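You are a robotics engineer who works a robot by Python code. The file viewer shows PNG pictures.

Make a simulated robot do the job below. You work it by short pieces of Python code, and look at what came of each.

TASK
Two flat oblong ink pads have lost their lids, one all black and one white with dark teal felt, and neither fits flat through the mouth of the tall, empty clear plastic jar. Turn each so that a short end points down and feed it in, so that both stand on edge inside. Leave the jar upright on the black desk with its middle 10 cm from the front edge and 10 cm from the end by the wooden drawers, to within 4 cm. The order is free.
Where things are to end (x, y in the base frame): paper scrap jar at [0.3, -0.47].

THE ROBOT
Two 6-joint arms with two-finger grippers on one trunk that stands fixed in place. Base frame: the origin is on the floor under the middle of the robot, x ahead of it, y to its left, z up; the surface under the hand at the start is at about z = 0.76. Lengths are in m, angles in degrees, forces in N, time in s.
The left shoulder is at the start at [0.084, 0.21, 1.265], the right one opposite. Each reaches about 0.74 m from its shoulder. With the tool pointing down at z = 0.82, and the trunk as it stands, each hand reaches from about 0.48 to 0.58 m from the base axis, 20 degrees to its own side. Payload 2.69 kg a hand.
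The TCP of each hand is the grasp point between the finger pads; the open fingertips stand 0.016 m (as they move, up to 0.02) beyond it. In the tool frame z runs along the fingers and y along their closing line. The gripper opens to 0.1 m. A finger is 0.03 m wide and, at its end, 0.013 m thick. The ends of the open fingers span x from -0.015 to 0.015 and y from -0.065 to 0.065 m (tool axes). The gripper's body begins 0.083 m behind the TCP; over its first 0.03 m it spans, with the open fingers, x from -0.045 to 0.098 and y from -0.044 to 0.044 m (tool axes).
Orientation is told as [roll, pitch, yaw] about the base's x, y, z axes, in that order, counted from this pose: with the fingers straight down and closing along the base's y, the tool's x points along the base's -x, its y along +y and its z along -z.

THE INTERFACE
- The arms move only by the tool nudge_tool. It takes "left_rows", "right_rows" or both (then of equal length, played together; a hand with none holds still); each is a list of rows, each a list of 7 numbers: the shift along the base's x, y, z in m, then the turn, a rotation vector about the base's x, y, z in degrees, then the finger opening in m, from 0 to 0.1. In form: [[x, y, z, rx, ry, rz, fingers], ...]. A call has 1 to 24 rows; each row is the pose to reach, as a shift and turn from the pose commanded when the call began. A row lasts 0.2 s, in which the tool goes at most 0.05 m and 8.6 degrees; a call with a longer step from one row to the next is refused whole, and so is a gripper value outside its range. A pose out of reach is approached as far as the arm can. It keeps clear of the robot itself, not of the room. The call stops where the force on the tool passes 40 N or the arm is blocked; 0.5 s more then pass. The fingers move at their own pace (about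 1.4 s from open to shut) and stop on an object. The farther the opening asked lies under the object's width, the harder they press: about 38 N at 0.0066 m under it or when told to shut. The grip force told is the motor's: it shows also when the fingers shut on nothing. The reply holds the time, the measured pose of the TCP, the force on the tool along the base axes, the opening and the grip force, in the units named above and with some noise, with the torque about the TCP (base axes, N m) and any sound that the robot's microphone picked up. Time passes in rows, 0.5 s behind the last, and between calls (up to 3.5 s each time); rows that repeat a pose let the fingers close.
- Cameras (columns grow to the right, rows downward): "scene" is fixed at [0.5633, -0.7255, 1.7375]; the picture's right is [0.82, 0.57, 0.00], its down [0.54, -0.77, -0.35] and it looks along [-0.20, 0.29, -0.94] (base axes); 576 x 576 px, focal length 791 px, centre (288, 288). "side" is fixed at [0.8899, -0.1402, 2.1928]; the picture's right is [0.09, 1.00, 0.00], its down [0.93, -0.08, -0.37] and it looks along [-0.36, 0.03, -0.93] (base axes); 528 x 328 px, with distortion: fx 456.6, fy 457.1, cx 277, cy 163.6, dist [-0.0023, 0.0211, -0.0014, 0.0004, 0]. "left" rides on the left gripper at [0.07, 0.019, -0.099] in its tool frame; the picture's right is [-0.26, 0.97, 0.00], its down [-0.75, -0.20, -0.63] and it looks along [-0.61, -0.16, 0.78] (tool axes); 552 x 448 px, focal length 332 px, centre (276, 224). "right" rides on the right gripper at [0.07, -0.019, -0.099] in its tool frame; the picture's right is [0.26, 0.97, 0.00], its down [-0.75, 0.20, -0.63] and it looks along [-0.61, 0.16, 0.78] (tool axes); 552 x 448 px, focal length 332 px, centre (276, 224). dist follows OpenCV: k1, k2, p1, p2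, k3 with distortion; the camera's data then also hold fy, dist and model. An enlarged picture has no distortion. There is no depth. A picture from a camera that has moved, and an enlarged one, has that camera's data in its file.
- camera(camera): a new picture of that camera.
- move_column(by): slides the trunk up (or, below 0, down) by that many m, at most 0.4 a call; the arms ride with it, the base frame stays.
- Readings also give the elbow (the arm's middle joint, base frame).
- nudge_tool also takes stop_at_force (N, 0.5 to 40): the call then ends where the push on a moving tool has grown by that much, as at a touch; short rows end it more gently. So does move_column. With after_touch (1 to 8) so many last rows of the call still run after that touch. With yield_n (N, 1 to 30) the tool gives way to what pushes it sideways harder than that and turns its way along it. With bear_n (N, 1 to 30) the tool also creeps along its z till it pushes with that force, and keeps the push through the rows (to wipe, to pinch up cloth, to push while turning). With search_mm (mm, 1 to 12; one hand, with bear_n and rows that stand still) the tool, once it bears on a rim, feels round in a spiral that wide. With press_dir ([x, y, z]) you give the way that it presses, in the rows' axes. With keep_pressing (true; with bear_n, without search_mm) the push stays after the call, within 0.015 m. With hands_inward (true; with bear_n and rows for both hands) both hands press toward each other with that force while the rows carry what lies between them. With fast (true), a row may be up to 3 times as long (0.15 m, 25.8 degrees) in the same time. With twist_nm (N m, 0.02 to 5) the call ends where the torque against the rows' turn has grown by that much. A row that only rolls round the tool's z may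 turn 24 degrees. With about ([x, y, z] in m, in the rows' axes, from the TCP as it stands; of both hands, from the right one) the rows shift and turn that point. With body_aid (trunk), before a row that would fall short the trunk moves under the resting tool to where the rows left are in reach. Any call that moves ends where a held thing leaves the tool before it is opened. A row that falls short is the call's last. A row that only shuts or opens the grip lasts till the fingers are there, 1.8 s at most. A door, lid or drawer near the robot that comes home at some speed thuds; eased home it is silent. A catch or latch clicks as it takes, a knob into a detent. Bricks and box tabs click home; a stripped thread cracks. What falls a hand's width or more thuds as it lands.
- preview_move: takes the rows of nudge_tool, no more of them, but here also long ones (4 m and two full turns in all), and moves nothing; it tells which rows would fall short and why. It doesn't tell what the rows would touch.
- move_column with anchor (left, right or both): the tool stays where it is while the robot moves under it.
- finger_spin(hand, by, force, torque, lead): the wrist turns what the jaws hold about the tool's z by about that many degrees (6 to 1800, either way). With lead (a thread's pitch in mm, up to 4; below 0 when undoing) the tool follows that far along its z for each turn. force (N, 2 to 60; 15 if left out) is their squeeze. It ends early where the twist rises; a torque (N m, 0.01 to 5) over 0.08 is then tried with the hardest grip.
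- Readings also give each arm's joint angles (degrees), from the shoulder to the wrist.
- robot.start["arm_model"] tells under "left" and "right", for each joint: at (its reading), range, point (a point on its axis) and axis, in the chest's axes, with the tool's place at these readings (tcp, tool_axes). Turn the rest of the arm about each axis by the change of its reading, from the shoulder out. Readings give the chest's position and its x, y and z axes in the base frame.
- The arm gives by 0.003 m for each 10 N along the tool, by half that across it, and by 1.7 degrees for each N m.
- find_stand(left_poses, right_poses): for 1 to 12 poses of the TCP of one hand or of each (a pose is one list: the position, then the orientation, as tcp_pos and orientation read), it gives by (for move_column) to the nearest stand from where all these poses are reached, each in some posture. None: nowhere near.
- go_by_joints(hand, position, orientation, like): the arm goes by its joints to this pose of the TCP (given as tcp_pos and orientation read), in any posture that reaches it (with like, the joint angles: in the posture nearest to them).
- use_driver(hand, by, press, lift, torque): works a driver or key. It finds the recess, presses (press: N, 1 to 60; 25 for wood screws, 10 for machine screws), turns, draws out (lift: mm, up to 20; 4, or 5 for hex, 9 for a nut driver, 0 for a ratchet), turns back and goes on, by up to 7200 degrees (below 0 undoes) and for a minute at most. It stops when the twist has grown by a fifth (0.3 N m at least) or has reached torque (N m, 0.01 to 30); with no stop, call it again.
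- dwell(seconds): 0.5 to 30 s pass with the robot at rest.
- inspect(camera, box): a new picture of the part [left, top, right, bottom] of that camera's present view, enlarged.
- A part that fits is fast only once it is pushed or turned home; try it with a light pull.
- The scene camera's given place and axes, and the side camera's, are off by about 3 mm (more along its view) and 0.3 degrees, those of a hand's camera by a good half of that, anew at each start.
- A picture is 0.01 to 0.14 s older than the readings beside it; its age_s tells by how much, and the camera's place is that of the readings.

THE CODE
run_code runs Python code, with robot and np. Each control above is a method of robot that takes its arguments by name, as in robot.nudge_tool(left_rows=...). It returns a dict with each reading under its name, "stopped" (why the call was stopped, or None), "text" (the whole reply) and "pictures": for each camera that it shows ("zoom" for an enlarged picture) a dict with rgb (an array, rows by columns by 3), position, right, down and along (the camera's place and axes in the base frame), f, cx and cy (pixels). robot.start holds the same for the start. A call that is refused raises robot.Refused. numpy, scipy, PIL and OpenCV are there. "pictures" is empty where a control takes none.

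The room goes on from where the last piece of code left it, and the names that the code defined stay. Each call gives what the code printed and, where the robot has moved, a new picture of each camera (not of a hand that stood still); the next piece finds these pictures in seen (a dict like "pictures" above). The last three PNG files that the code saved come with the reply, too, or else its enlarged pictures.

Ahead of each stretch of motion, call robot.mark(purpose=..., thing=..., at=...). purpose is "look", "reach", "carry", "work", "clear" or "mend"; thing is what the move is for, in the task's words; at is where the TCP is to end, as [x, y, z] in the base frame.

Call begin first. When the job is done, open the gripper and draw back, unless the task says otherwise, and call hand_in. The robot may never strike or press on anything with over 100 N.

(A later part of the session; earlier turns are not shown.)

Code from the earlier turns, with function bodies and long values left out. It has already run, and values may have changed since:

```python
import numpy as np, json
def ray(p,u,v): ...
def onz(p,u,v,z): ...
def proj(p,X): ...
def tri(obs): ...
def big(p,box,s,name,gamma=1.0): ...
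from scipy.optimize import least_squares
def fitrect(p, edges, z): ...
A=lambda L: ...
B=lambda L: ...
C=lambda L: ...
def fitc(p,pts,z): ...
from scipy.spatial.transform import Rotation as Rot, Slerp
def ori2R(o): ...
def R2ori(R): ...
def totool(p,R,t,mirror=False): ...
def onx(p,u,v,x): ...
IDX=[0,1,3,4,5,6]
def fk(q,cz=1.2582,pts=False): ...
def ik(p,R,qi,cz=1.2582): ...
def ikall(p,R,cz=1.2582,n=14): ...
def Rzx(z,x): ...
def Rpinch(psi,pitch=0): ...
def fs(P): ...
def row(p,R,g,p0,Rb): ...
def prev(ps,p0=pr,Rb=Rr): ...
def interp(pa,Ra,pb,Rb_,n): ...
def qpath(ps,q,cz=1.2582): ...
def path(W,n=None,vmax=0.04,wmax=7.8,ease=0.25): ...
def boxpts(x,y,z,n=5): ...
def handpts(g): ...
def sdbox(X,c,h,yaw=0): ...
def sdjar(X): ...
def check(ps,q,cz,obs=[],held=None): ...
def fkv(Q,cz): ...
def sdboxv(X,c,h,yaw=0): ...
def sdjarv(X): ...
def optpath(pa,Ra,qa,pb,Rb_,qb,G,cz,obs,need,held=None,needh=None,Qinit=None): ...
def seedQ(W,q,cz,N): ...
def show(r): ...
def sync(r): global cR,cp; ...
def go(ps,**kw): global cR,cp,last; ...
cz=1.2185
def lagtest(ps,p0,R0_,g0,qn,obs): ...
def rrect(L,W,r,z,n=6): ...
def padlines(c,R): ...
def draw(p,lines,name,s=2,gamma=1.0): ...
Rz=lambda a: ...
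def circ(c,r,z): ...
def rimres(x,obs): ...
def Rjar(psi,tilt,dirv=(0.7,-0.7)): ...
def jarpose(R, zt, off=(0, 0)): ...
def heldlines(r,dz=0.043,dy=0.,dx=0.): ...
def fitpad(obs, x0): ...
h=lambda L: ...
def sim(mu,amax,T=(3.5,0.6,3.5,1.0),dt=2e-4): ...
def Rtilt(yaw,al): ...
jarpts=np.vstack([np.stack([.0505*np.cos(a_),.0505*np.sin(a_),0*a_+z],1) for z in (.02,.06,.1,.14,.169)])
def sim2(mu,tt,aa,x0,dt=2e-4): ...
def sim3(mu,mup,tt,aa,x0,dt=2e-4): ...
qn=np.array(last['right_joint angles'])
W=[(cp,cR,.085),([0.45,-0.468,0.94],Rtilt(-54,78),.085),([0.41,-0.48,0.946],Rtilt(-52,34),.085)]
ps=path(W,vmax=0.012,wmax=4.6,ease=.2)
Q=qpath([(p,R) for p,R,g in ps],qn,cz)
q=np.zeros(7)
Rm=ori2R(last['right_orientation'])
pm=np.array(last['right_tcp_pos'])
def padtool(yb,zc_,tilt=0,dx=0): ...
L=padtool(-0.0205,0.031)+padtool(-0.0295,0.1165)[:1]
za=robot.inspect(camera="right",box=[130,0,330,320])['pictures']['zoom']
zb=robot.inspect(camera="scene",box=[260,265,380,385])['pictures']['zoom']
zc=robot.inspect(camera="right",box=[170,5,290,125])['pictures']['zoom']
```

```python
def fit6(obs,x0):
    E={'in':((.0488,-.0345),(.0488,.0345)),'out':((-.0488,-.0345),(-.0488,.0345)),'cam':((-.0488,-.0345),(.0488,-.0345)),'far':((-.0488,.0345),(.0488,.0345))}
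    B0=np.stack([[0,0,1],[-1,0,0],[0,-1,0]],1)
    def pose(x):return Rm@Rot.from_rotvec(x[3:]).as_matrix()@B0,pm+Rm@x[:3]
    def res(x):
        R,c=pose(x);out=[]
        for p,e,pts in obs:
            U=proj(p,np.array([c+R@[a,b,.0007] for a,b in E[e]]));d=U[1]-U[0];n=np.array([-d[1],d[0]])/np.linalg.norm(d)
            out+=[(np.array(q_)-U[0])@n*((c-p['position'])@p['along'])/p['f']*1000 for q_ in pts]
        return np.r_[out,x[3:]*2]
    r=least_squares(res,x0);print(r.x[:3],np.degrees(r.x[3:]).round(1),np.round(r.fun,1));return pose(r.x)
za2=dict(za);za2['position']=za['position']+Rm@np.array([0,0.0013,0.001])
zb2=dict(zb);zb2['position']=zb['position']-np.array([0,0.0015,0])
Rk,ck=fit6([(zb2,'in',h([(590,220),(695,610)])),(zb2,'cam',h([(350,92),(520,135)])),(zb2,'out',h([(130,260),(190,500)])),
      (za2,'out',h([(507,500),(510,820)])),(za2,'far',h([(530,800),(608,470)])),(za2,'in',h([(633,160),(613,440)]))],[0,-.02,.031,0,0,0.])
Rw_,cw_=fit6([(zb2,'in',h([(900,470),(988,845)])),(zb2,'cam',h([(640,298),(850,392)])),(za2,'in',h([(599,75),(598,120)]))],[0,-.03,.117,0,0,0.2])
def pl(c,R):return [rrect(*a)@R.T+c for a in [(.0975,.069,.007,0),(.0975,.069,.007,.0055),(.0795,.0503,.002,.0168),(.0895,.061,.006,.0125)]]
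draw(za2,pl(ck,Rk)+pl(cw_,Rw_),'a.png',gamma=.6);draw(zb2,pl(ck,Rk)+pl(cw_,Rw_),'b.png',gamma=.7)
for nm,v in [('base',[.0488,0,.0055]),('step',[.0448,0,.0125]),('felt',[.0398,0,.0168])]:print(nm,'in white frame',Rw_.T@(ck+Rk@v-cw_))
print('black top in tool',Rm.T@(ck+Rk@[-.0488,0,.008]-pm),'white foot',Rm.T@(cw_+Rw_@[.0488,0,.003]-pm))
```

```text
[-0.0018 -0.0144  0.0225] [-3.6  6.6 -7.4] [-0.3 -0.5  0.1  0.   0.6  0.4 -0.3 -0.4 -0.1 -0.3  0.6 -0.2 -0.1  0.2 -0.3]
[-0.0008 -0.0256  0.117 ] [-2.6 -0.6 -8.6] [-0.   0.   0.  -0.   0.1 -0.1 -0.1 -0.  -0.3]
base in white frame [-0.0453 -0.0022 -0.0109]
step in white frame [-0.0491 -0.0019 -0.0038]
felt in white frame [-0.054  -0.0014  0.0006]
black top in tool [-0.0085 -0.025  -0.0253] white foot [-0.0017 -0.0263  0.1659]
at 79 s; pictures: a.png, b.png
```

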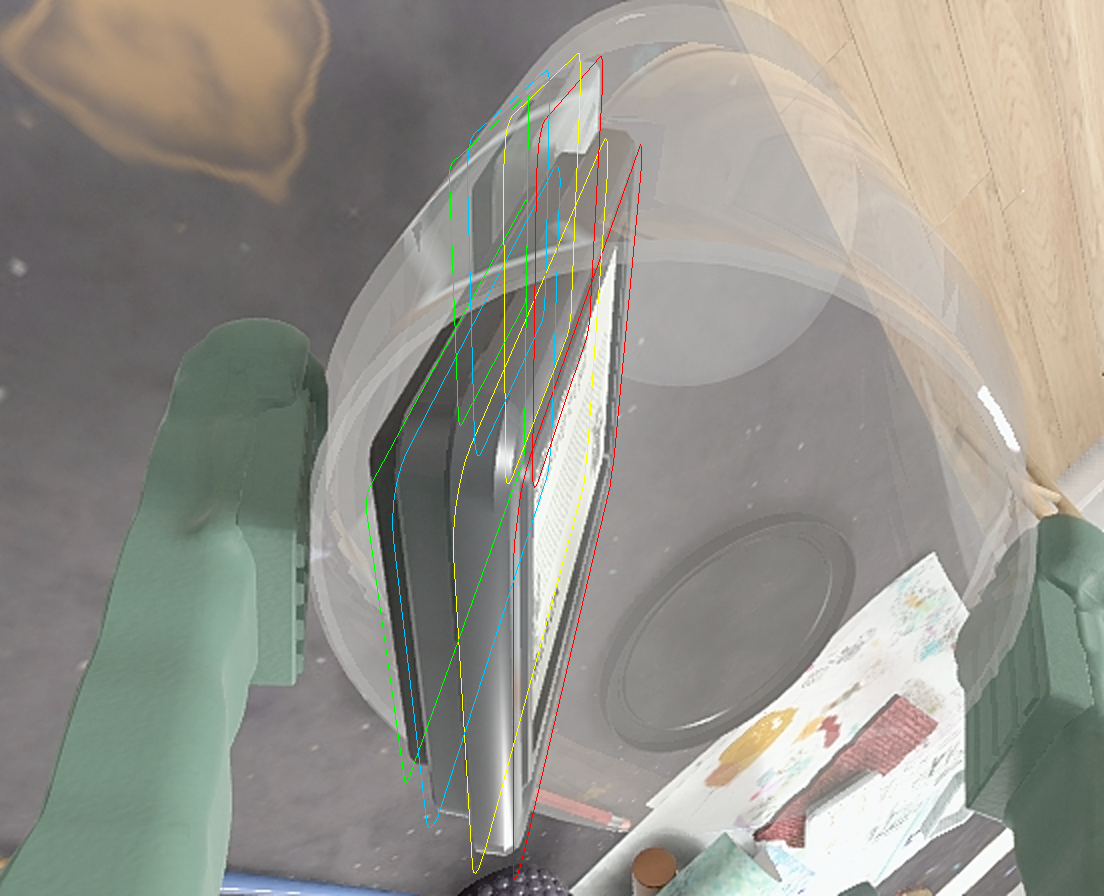

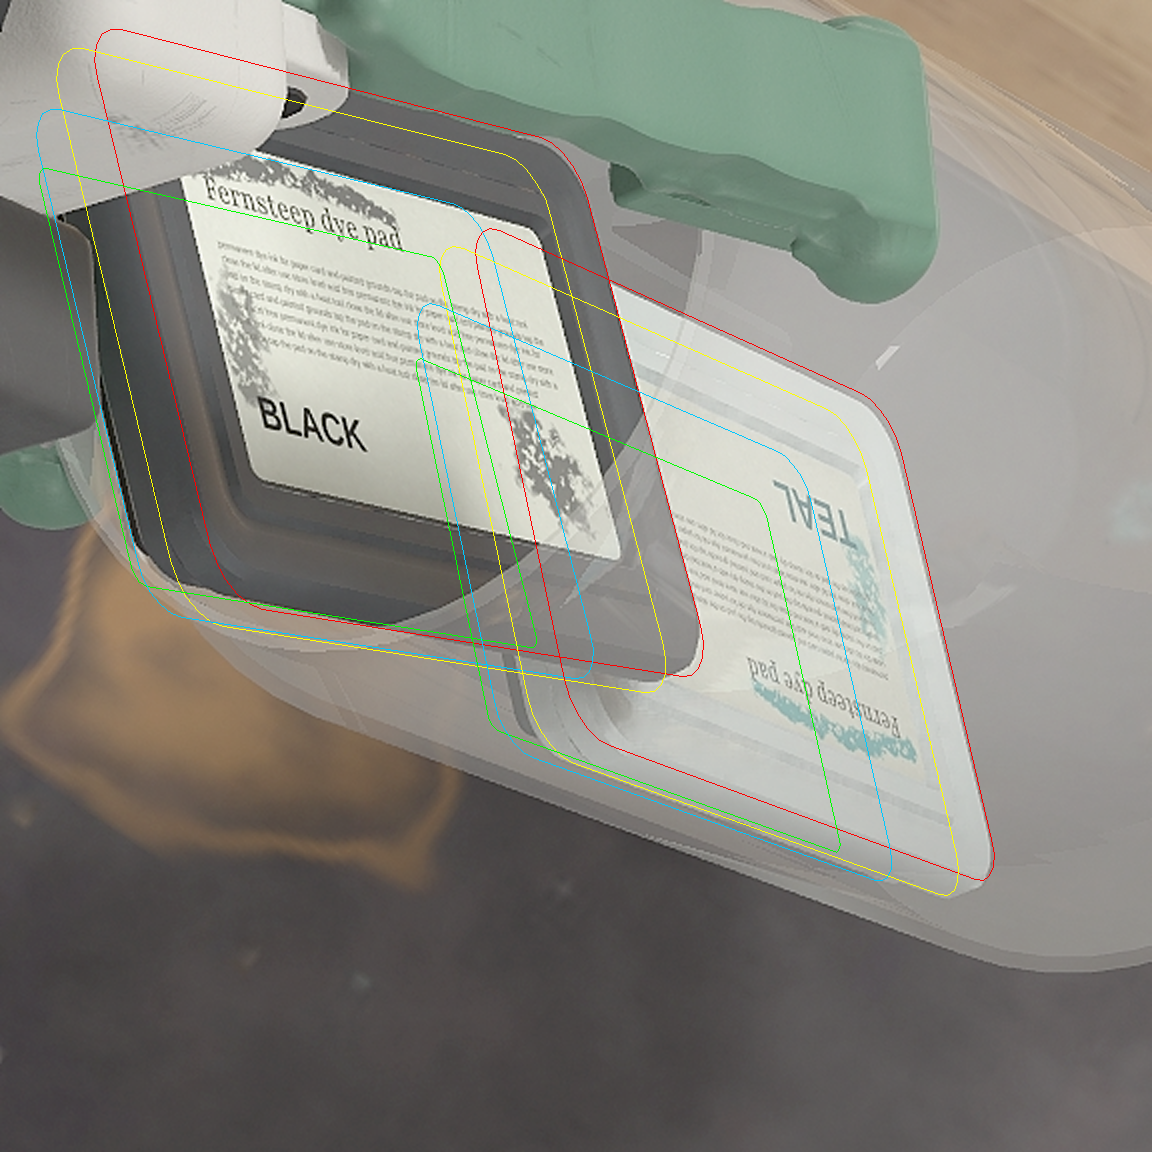

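```python
qn=np.array(last['right_joint angles'])
W=[(cp,cR,.085),([0.30,-0.478,0.944],Rtilt(-50,9),.085)]
ps=path(W,n=14,ease=.25)
Q=qpath([(p,R) for p,R,g in ps],qn,cz)
for (p,R,g),qq in zip(ps,Q):print(p,np.round(R2ori(R),1),np.round(qq),round((jarpts@R.T+p)[:,2].min(),3))
t=robot.preview_move(right_rows=[row(p,R,g,cp,cR) for p,R,g in ps])['text'];print(t)
if t.startswith('every'):
    r=go(ps)
    za=robot.inspect(camera="right",box=[120,0,430,310])['pictures']['zoom']
    zb=robot.inspect(camera="scene",box=[170,190,330,350])['pictures']['zoom']
    zc=robot.inspect(camera="side",box=[100,125,210,200])['pictures']['zoom']
```

```text
[ 0.4085 -0.48    0.946 ] [ 33.7  -0.  -52. ] [ -7.  79.  98.  98. -58.  51.   0.] 0.777
[ 0.404  -0.4799  0.9459] [ 32.6  -0.  -51.9] [ -8.  80.  99.  98. -57.  52.   0.] 0.776
[ 0.3965 -0.4798  0.9458] [ 30.9  -0.  -51.8] [ -9.  81. 101.  98. -57.  54.   0.] 0.775
[ 0.3864 -0.4796  0.9456] [ 28.6  -0.1 -51.6] [-12.  83. 103.  97. -56.  55.   0.] 0.773
[ 0.376  -0.4794  0.9454] [ 26.3  -0.1 -51.4] [-14.  86. 105.  97. -55.  57.   0.] 0.771
[ 0.3655 -0.4792  0.9452] [ 23.9  -0.1 -51.2] [-17.  88. 108.  97. -54.  59.   0.] 0.77
[ 0.355 -0.479  0.945] [ 21.5  -0.1 -51. ] [-20.  91. 110.  97. -52.  60.   0.] 0.769
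[ 0.3445 -0.4788  0.9448] [ 19.1  -0.1 -50.8] [-23.  95. 112.  97. -50.  62.   0.] 0.769
[ 0.334  -0.4786  0.9446] [ 16.7  -0.1 -50.6] [-26.  98. 113.  97. -48.  64.   0.] 0.768
[ 0.3236 -0.4784  0.9444] [ 14.4  -0.1 -50.4] [-31. 104. 115.  98. -43.  65.   0.] 0.768
[ 0.3135 -0.4782  0.9442] [ 12.1  -0.  -50.2] [-41. 116. 116. 106. -31.  63.   1.] 0.768
[ 0.306  -0.4781  0.9441] [ 10.4  -0.  -50.1] [-40. 115. 117. 102. -34.  65.   3.] 0.769
[ 0.3015 -0.478   0.944 ] [  9.3  -0.  -50. ] [-40. 114. 117. 101. -36.  67.   5.] 0.769
[ 0.3   -0.478  0.944] [  9.   0. -50.] [-40. 114. 117. 100. -36.  67.   5.] 0.769
right hand would fall short: row 12, 13, 14 (row 12: the arm can't take that pose from this posture; short by 0.007 m and 1.0 degrees; another posture of the arm reaches the last pose; with body_aid the robot looks for a place from which the rows are in reach)
at 79 s; pictures: scene, side
```

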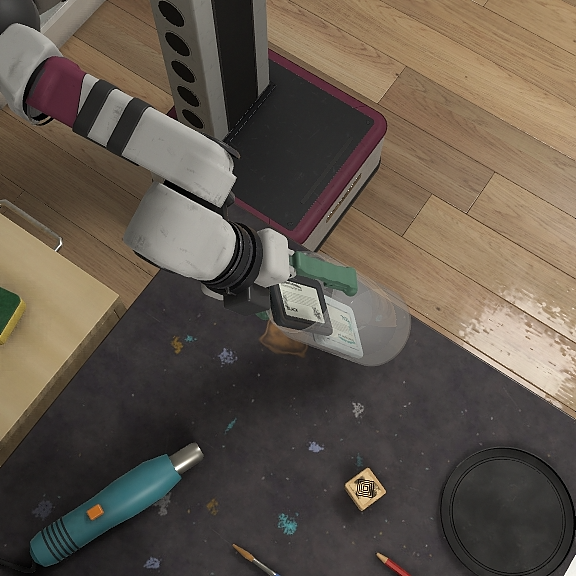

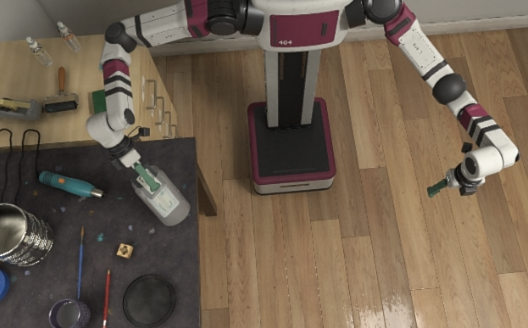

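```python
W=[(cp,cR,.085),([0.345,-0.474,0.944],Rtilt(-50,9),.085)]
ps=path(W,n=12,ease=.25)
Q=qpath([(p,R) for p,R,g in ps],qn,cz);print(np.round(Q[-1]))
t=robot.preview_move(right_rows=[row(p,R,g,cp,cR) for p,R,g in ps])['text'];print(t)
if t.startswith('every'):
    r=go(ps)
    za=robot.inspect(camera="right",box=[120,0,430,310])['pictures']['zoom']
    zb=robot.inspect(camera="scene",box=[200,215,360,375])['pictures']['zoom']
    zc=robot.inspect(camera="side",box=[100,135,210,210])['pictures']['zoom']
```

```text
[-10.  83. 114.  83. -76.  70.   0.]
every row is in reach
stopped None clock 81.9
{'right_tcp_pos': [0.3441, -0.4734, 0.9437], 'right_orientation': [8.5, 0.0, -49.7], 'right_wrist_force': [-0.3, -0.5, -0.6], 'right_wrist_torque': [-0.04, -0.02, -0.02], 'right_gripper_width': 0.0954, 'right_gripper_force': 35.5, 'right_joint angles': [-10.1, 82.3, 0.0, 114.2, 82.2, -76.2, 70.3], 'right_elbow': [0.0741, -0.4973, 1.18], 'chest position': [0.0005, 0.0007, 1.218]}
["right joints allow a turn about the tool's z of: [100.0, -240.0]"]
cmd [ 0.345 -0.474  0.944] [  9.   0. -50.]
at 82 s; pictures: scene, right, side, 262_zoom.png, 263_zoom.png, 264_zoom.png
```

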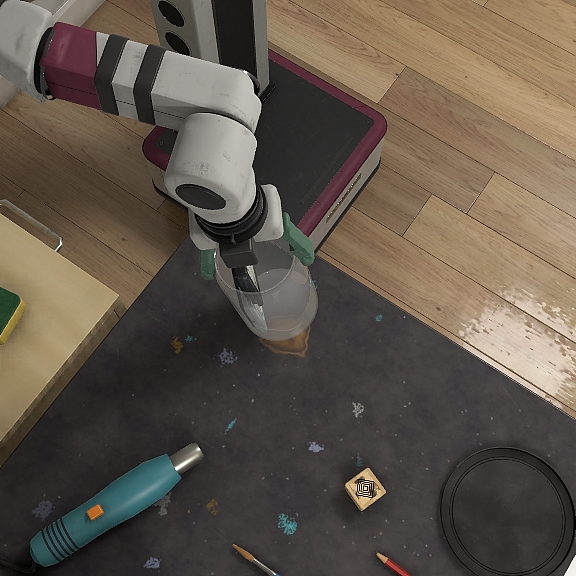

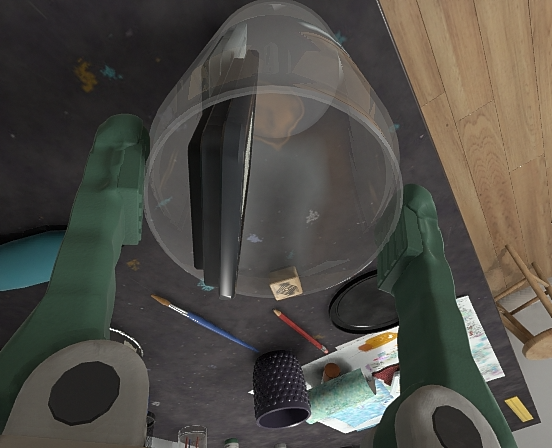

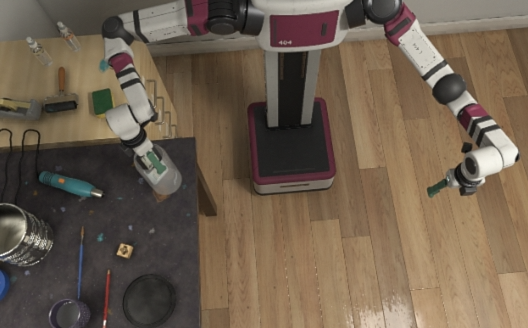

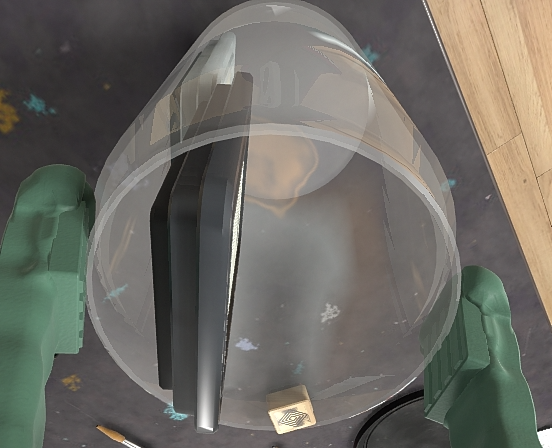

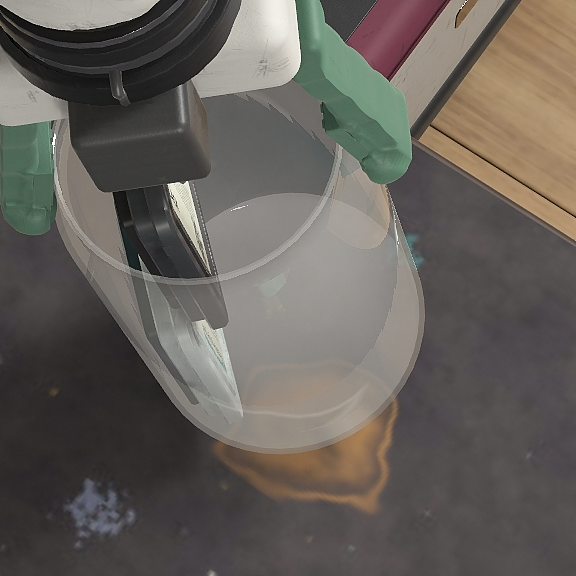

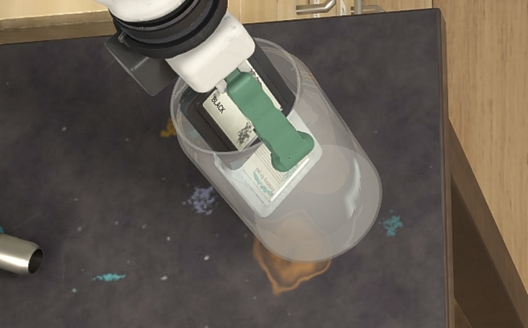

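```python
Rm=ori2R(last['right_orientation']);pm=np.array(last['right_tcp_pos'])
za=robot.inspect(camera="right",box=[130,0,330,320])['pictures']['zoom'];draw(za,[],'a.png',gamma=.55)
zb=robot.inspect(camera="scene",box=[205,250,295,340])['pictures']['zoom'];draw(zb,[],'b.png',gamma=.7)
zc=robot.inspect(camera="right",box=[170,5,290,125])['pictures']['zoom'];draw(zc,[],'c.png',gamma=.6)
```

```text
at 82 s; pictures: a.png, b.png, c.png
```

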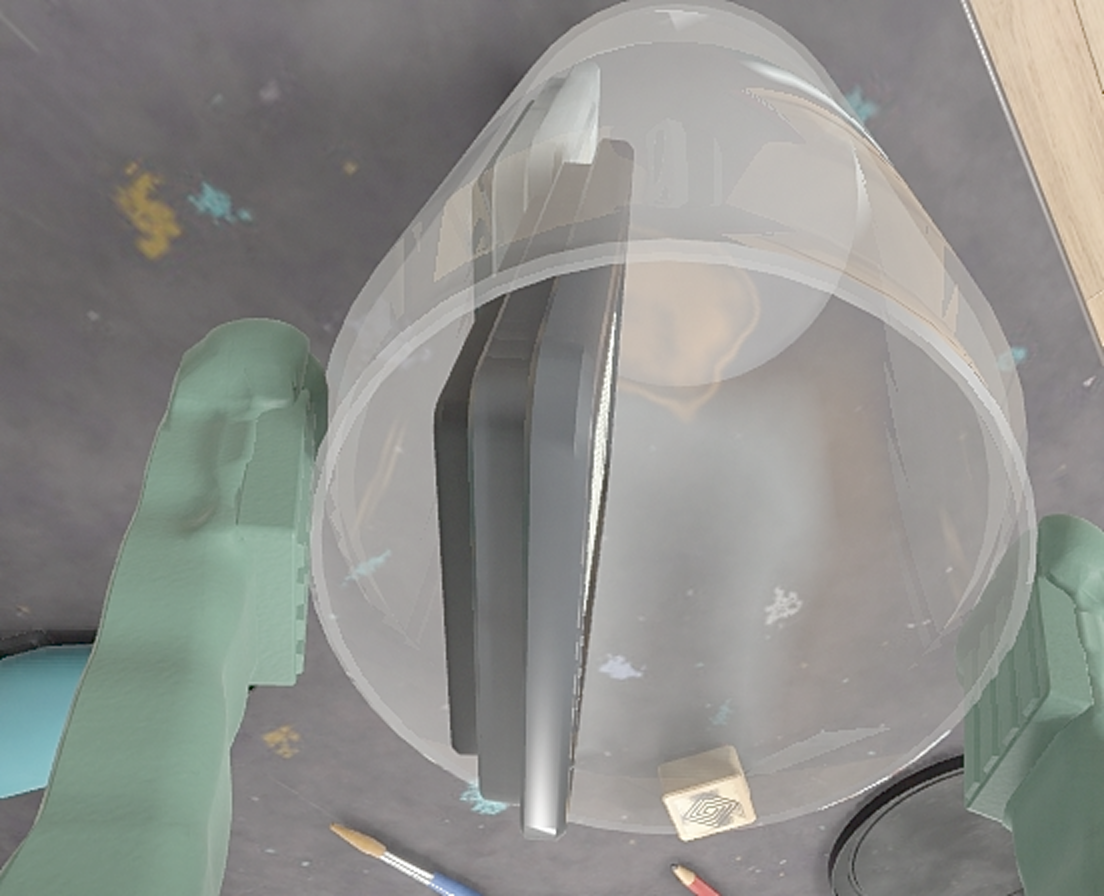

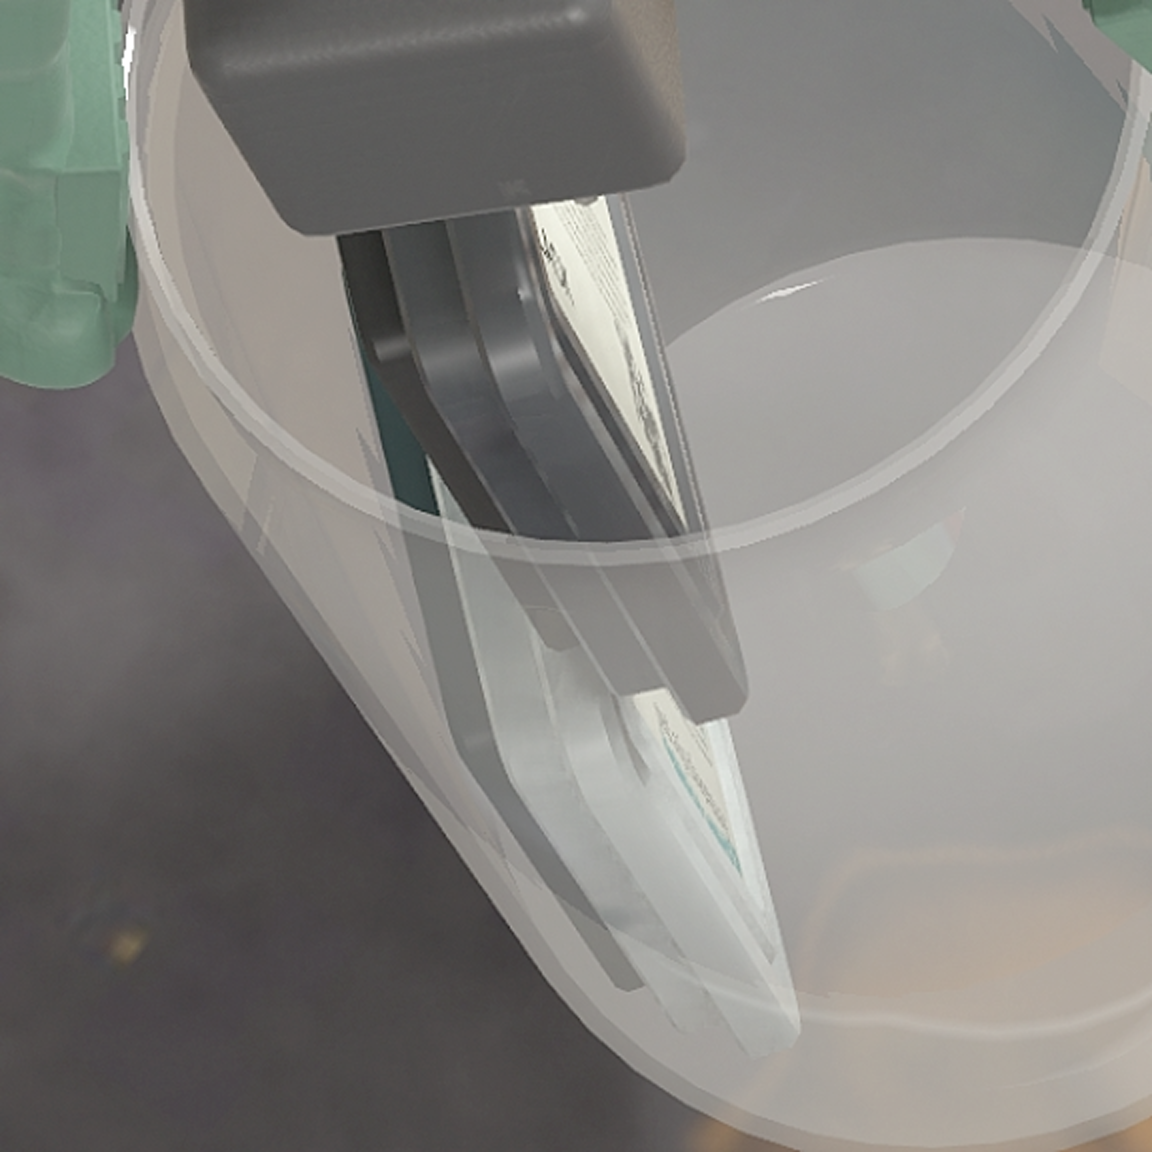

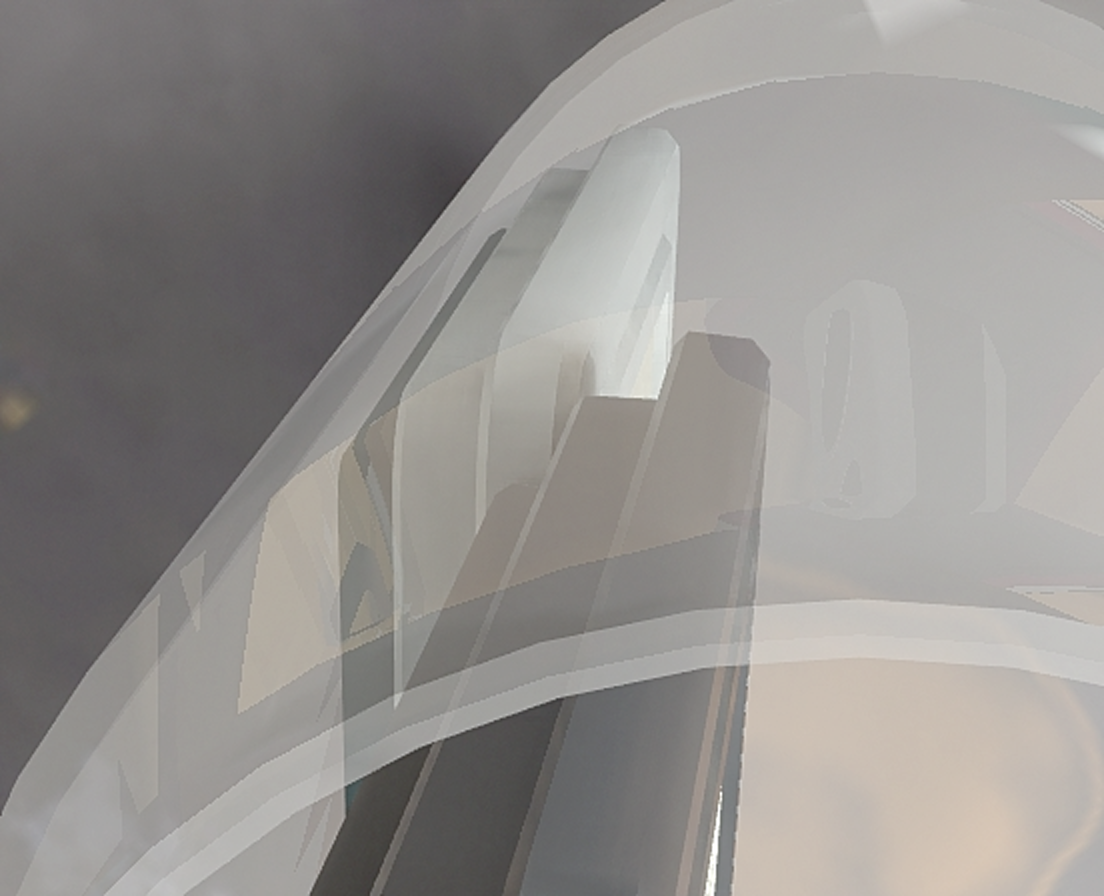

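```python
def sim4(mu,tt,aa,x0,ch=0.0007,dt=1e-4,rep=.15):
    def bx(y0,y1,h,c=0):return np.array([[y0,-h+c],[y0+c+1e-6,-h],[y1,-h],[y1,h],[y0+c+1e-6,h],[y0,h-c]])-[.0074,0] if c else np.array([[y0,-h],[y1,-h],[y1,h],[y0,h]])-[.0074,0]
    parts=[bx(0,.0055,.0488,ch),bx(.002,.0125,.0448),bx(.002,.0168,.0398)]
    NN=[]
    for V in parts:
        E=np.roll(V,-1,0)-V;n=np.stack([E[:,1],-E[:,0]],1);n/=np.linalg.norm(n,axis=1)[:,None];NN.append((n,(V*n).sum(1)))
    V=np.vstack([parts[0],parts[1][1:3],parts[2][1:3]]);nb=len(parts[0])
    neck=np.array([[s*.0257,z] for s in(1,-1) for z in(.158,.170)])
    m=.05;I=m*(.095**2+.016**2)/12
    x=np.array(x0,float);v=np.zeros((2,3));kk=15000;cc=14;st={};out=[];vm=0
    for i in range(int(tt[-1]/dt)):
        t=i*dt;al=np.radians(np.interp(t,tt,aa))
        F=np.zeros((2,3));F[:,0]=m*9.8*np.sin(al);F[:,1]=-m*9.8*np.cos(al)
        Rs=[np.array([[np.cos(a),-np.sin(a)],[np.sin(a),np.cos(a)]]) for a in x[:,2]];P=[V@Rs[b].T+x[b,:2] for b in(0,1)];C=[]
        for b in(0,1):
            for j in np.nonzero(P[b][:,1]<0)[0]:C.append(((b,j,'f'),b,None,P[b][j],(0,1.),-P[b][j,1],mu))
            Qw=P[b][:nb];dd=np.abs(Qw[:,0])-np.interp(Qw[:,1],[.148,.158],[.0335,.0257])
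            for j in np.nonzero((dd>0)&(Qw[:,1]<.169))[0]:
                sg=-np.sign(Qw[j,0]);sh=.148<Qw[j,1]<.158
                C.append(((b,j,'w'),b,None,Qw[j],(sg*.79,-.615) if sh else (sg,0),dd[j]*(.79 if sh else 1),mu*1.35))
            if b==1:
                D=((neck-x[1,:2])@Rs[1])@NN[0][0].T-NN[0][1];dm=D.max(1)
                for j in np.nonzero(dm<0)[0]:C.append(((j,'n'),1,None,neck[j],-Rs[1]@NN[0][0][D[j].argmax()],-dm[j],mu*1.5))
            o=1-b;L=(P[b]-x[o,:2])@Rs[o]
            for k_,(n,d0) in enumerate(NN):
                D=L@n.T-d0;dm=D.max(1)
                for j in np.nonzero(dm<0)[0]:C.append(((b,j,k_),b,o,P[b][j],Rs[o]@n[D[j].argmax()],-dm[j],mu))
        s2={}
        for key,b,o,p,n,d,u in C:
            r=p-x[b,:2];vx=v[b,0]-v[b,2]*r[1];vy=v[b,1]+v[b,2]*r[0]
            if o is not None:r2=p-x[o,:2];vx-=v[o,0]-v[o,2]*r2[1];vy-=v[o,1]+v[o,2]*r2[0]
            fn=max(0,kk*d-cc*(vx*n[0]+vy*n[1]));vt=-vx*n[1]+vy*n[0]
            ft=min(max(st.get(key,0)-kk*vt*dt,-u*fn),u*fn);s2[key]=ft
            fx=fn*n[0]-ft*n[1];fy=fn*n[1]+ft*n[0];F[b]+=(fx,fy,r[0]*fy-r[1]*fx)
            if o is not None:F[o]-=(fx,fy,r2[0]*fy-r2[1]*fx)
        st=s2;v+=F/[m,m,I]*dt;x+=v*dt;vm=max(vm,-v[1,1])
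        if i%int(rep/dt)==0:out.append((round(np.degrees(al),1),round(-np.degrees(x[0,2])),round(-np.degrees(x[1,2])),round(x[1,0]*1000),round(x[1,1]*1000)))
    return round(vm,2),[tuple(float(a) for a in o) for o in out]
x0=[[.028+.0074,.0488,0],[.028-.0125+.0074-.0002,.0976+.0398,0]]
for mu,ch in [(.25,.0007),(.35,.0007),(.3,0)]:print(mu,ch,sim4(mu,[0,.3,1.5,2.2],[8.5,8.5,0,0],x0,ch))
```

```text
0.25 0.0007 (np.float64(1.24), [(8.5, 0.0, 0.0, 23.0, 137.0), (8.5, 0.0, -3.0, 21.0, 137.0), (8.5, 0.0, -13.0, 13.0, 135.0), (7.4, 0.0, -22.0, 3.0, 114.0), (6.4, 0.0, -9.0, 3.0, 59.0), (5.3, 0.0, 4.0, 14.0, 49.0), (4.3, 0.0, 4.0, 16.0, 48.0), (3.2, 0.0, 4.0, 16.0, 48.0), (2.1, 0.0, 4.0, 16.0, 48.0), (1.1, 0.0, 4.0, 16.0, 48.0), (0.0, 0.0, 4.0, 16.0, 48.0), (0.0, 0.0, 4.0, 16.0, 48.0), (0.0, 0.0, 4.0, 16.0, 48.0), (0.0, 0.0, 4.0, 16.0, 48.0), (0.0, 0.0, 4.0, 16.0, 48.0)])
0.35 0.0007 (np.float64(1.24), [(8.5, 0.0, 0.0, 23.0, 137.0), (8.5, 0.0, -3.0, 21.0, 137.0), (8.5, 0.0, -11.0, 14.0, 135.0), (7.4, 0.0, -25.0, 2.0, 121.0), (6.4, 0.0, -20.0, -3.0, 59.0), (5.3, 0.0, -21.0, -10.0, 48.0), (4.3, 0.0, -21.0, -10.0, 48.0), (3.2, 0.0, -21.0, -10.0, 48.0), (2.1, 0.0, -21.0, -10.0, 48.0), (1.1, 0.0, -21.0, -10.0, 48.0), (0.0, 0.0, -21.0, -10.0, 48.0), (0.0, 0.0, -21.0, -10.0, 48.0), (0.0, 0.0, -21.0, -10.0, 48.0), (0.0, 0.0, -21.0, -10.0, 48.0), (0.0, 0.0, -21.0, -10.0, 48.0)])
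0.3 0 (np.float64(1.05), [(8.5, 0.0, 0.0, 23.0, 137.0), (8.5, 0.0, -1.0, 22.0, 137.0), (8.5, 0.0, -3.0, 20.0, 137.0), (7.4, 0.0, -7.0, 18.0, 136.0), (6.4, 0.0, -24.0, 3.0, 131.0), (5.3, 0.0, 7.0, 13.0, 97.0), (4.3, 0.0, -26.0, -4.0, 49.0), (3.2, 0.0, -28.0, -4.0, 47.0), (2.1, 0.0, -28.0, -4.0, 47.0), (1.1, 0.0, -28.0, -4.0, 47.0), (0.0, 0.0, -28.0, -4.0, 47.0), (0.0, 0.0, -28.0, -4.0, 47.0), (0.0, 0.0, -28.0, -4.0, 47.0), (0.0, 0.0, -28.0, -4.0, 47.0), (0.0, 0.0, -28.0, -4.0, 47.0)])
at 82 s; pictures: none, as the robot has not moved
```

```python
qn=np.array(last['right_joint angles'])
W=[(cp,cR,.085),([0.304,-0.468,0.938],Rtilt(-50,0.5),.085)]
ps=path(W,n=8,ease=.3)
Q=qpath([(p,R) for p,R,g in ps],qn,cz);print(np.round(Q))
print([round((jarpts@R.T+p)[:,2].min(),3) for p,R,g in ps])
t=robot.preview_move(right_rows=[row(p,R,g,cp,cR) for p,R,g in ps])['text'];print(t)
if t.startswith('every'):
    r=go(ps)
    za=robot.inspect(camera="right",box=[120,0,430,310])['pictures']['zoom']
    zb=robot.inspect(camera="scene",box=[165,190,325,350])['pictures']['zoom']
    zc=robot.inspect(camera="side",box=[95,125,205,200])['pictures']['zoom']
```

```text
[[-10.  83. 114.  83. -76.  70.   0.]
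 [-11.  83. 115.  82. -76.  71.   0.]
 [-12.  84. 116.  82. -76.  72.   0.]
 [-14.  85. 118.  81. -76.  74.   0.]
 [-15.  85. 119.  80. -76.  75.   0.]
 [-16.  86. 121.  80. -77.  76.   0.]
 [-17.  86. 122.  79. -77.  77.   0.]
 [-17.  86. 122.  79. -77.  77.   0.]]
[np.float64(0.769), np.float64(0.769), np.float64(0.769), np.float64(0.768), np.float64(0.768), np.float64(0.768), np.float64(0.769), np.float64(0.769)]
every row is in reach
stopped None clock 84.0
{'right_tcp_pos': [0.3033, -0.4681, 0.9376], 'right_orientation': [0.2, 0.1, -49.7], 'right_wrist_force': [0.0, -0.1, -1.3], 'right_wrist_torque': [0.01, 0.01, 0.03], 'right_gripper_width': 0.0954, 'right_gripper_force': 35.1, 'right_joint angles': [-16.5, 86.0, 0.0, 122.0, 78.9, -78.3, 77.4], 'right_elbow': [0.0628, -0.4989, 1.1967], 'chest position': [0.0006, 0.0006, 1.218]}
["right joints allow a turn about the tool's z of: [90.0, -250.0]"]
cmd [ 0.304 -0.468  0.938] [  0.5   0.  -50. ]
at 84 s; pictures: scene, right, side, 271_zoom.png, 272_zoom.png, 273_zoom.png
```

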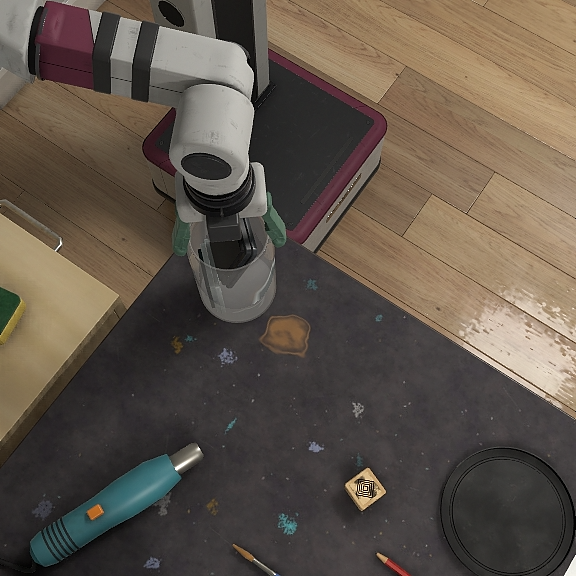

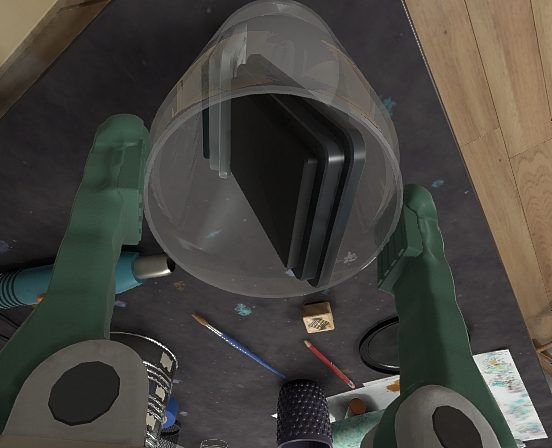

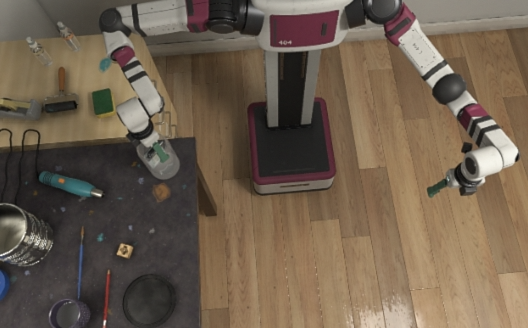

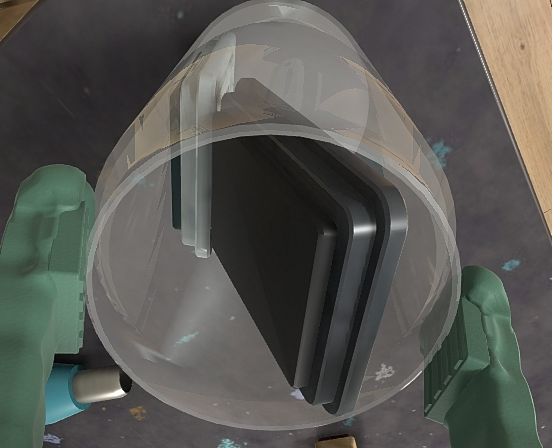

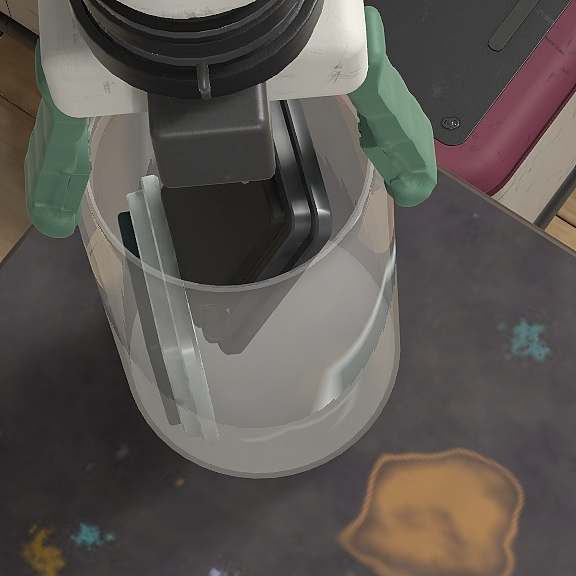

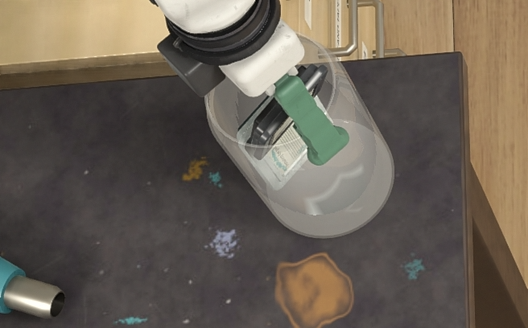

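```python
Rf=Rtilt(-50,0);pf=np.array([0.303,-0.468,0.9288])
ps=path([(cp,cR,.085),(pf,Rf,.085)],n=5,ease=.4)
r=go(ps)
za=robot.inspect(camera="right",box=[180,10,420,310])['pictures']['zoom'];draw(za,[],'a.png',gamma=.55)
zb=robot.inspect(camera="scene",box=[180,205,290,315])['pictures']['zoom'];draw(zb,[],'b.png',gamma=.7)
zc=robot.inspect(camera="side",box=[112,128,200,183])['pictures']['zoom'];draw(zc,[],'c.png',gamma=.7)
```

```text
stopped None clock 85.5
{'right_tcp_pos': [0.3021, -0.4673, 0.9295], 'right_orientation': [-0.4, 0.1, -49.8], 'right_wrist_force': [-0.1, 0.3, 0.1], 'right_wrist_torque': [0.0, -0.04, -0.01], 'right_gripper_width': 0.0954, 'right_gripper_force': 35.2, 'right_joint angles': [-15.2, 81.7, 0.0, 121.4, 75.9, -82.0, 76.7], 'right_elbow': [0.0594, -0.4972, 1.1754], 'chest position': [-0.0002, -0.0009, 1.2184]}
["right joints allow a turn about the tool's z of: [90.0, -250.0]"]
cmd [ 0.303  -0.468   0.9288] [  0.   0. -50.]
at 85 s; pictures: scene, right, side, a.png, b.png, c.png
```

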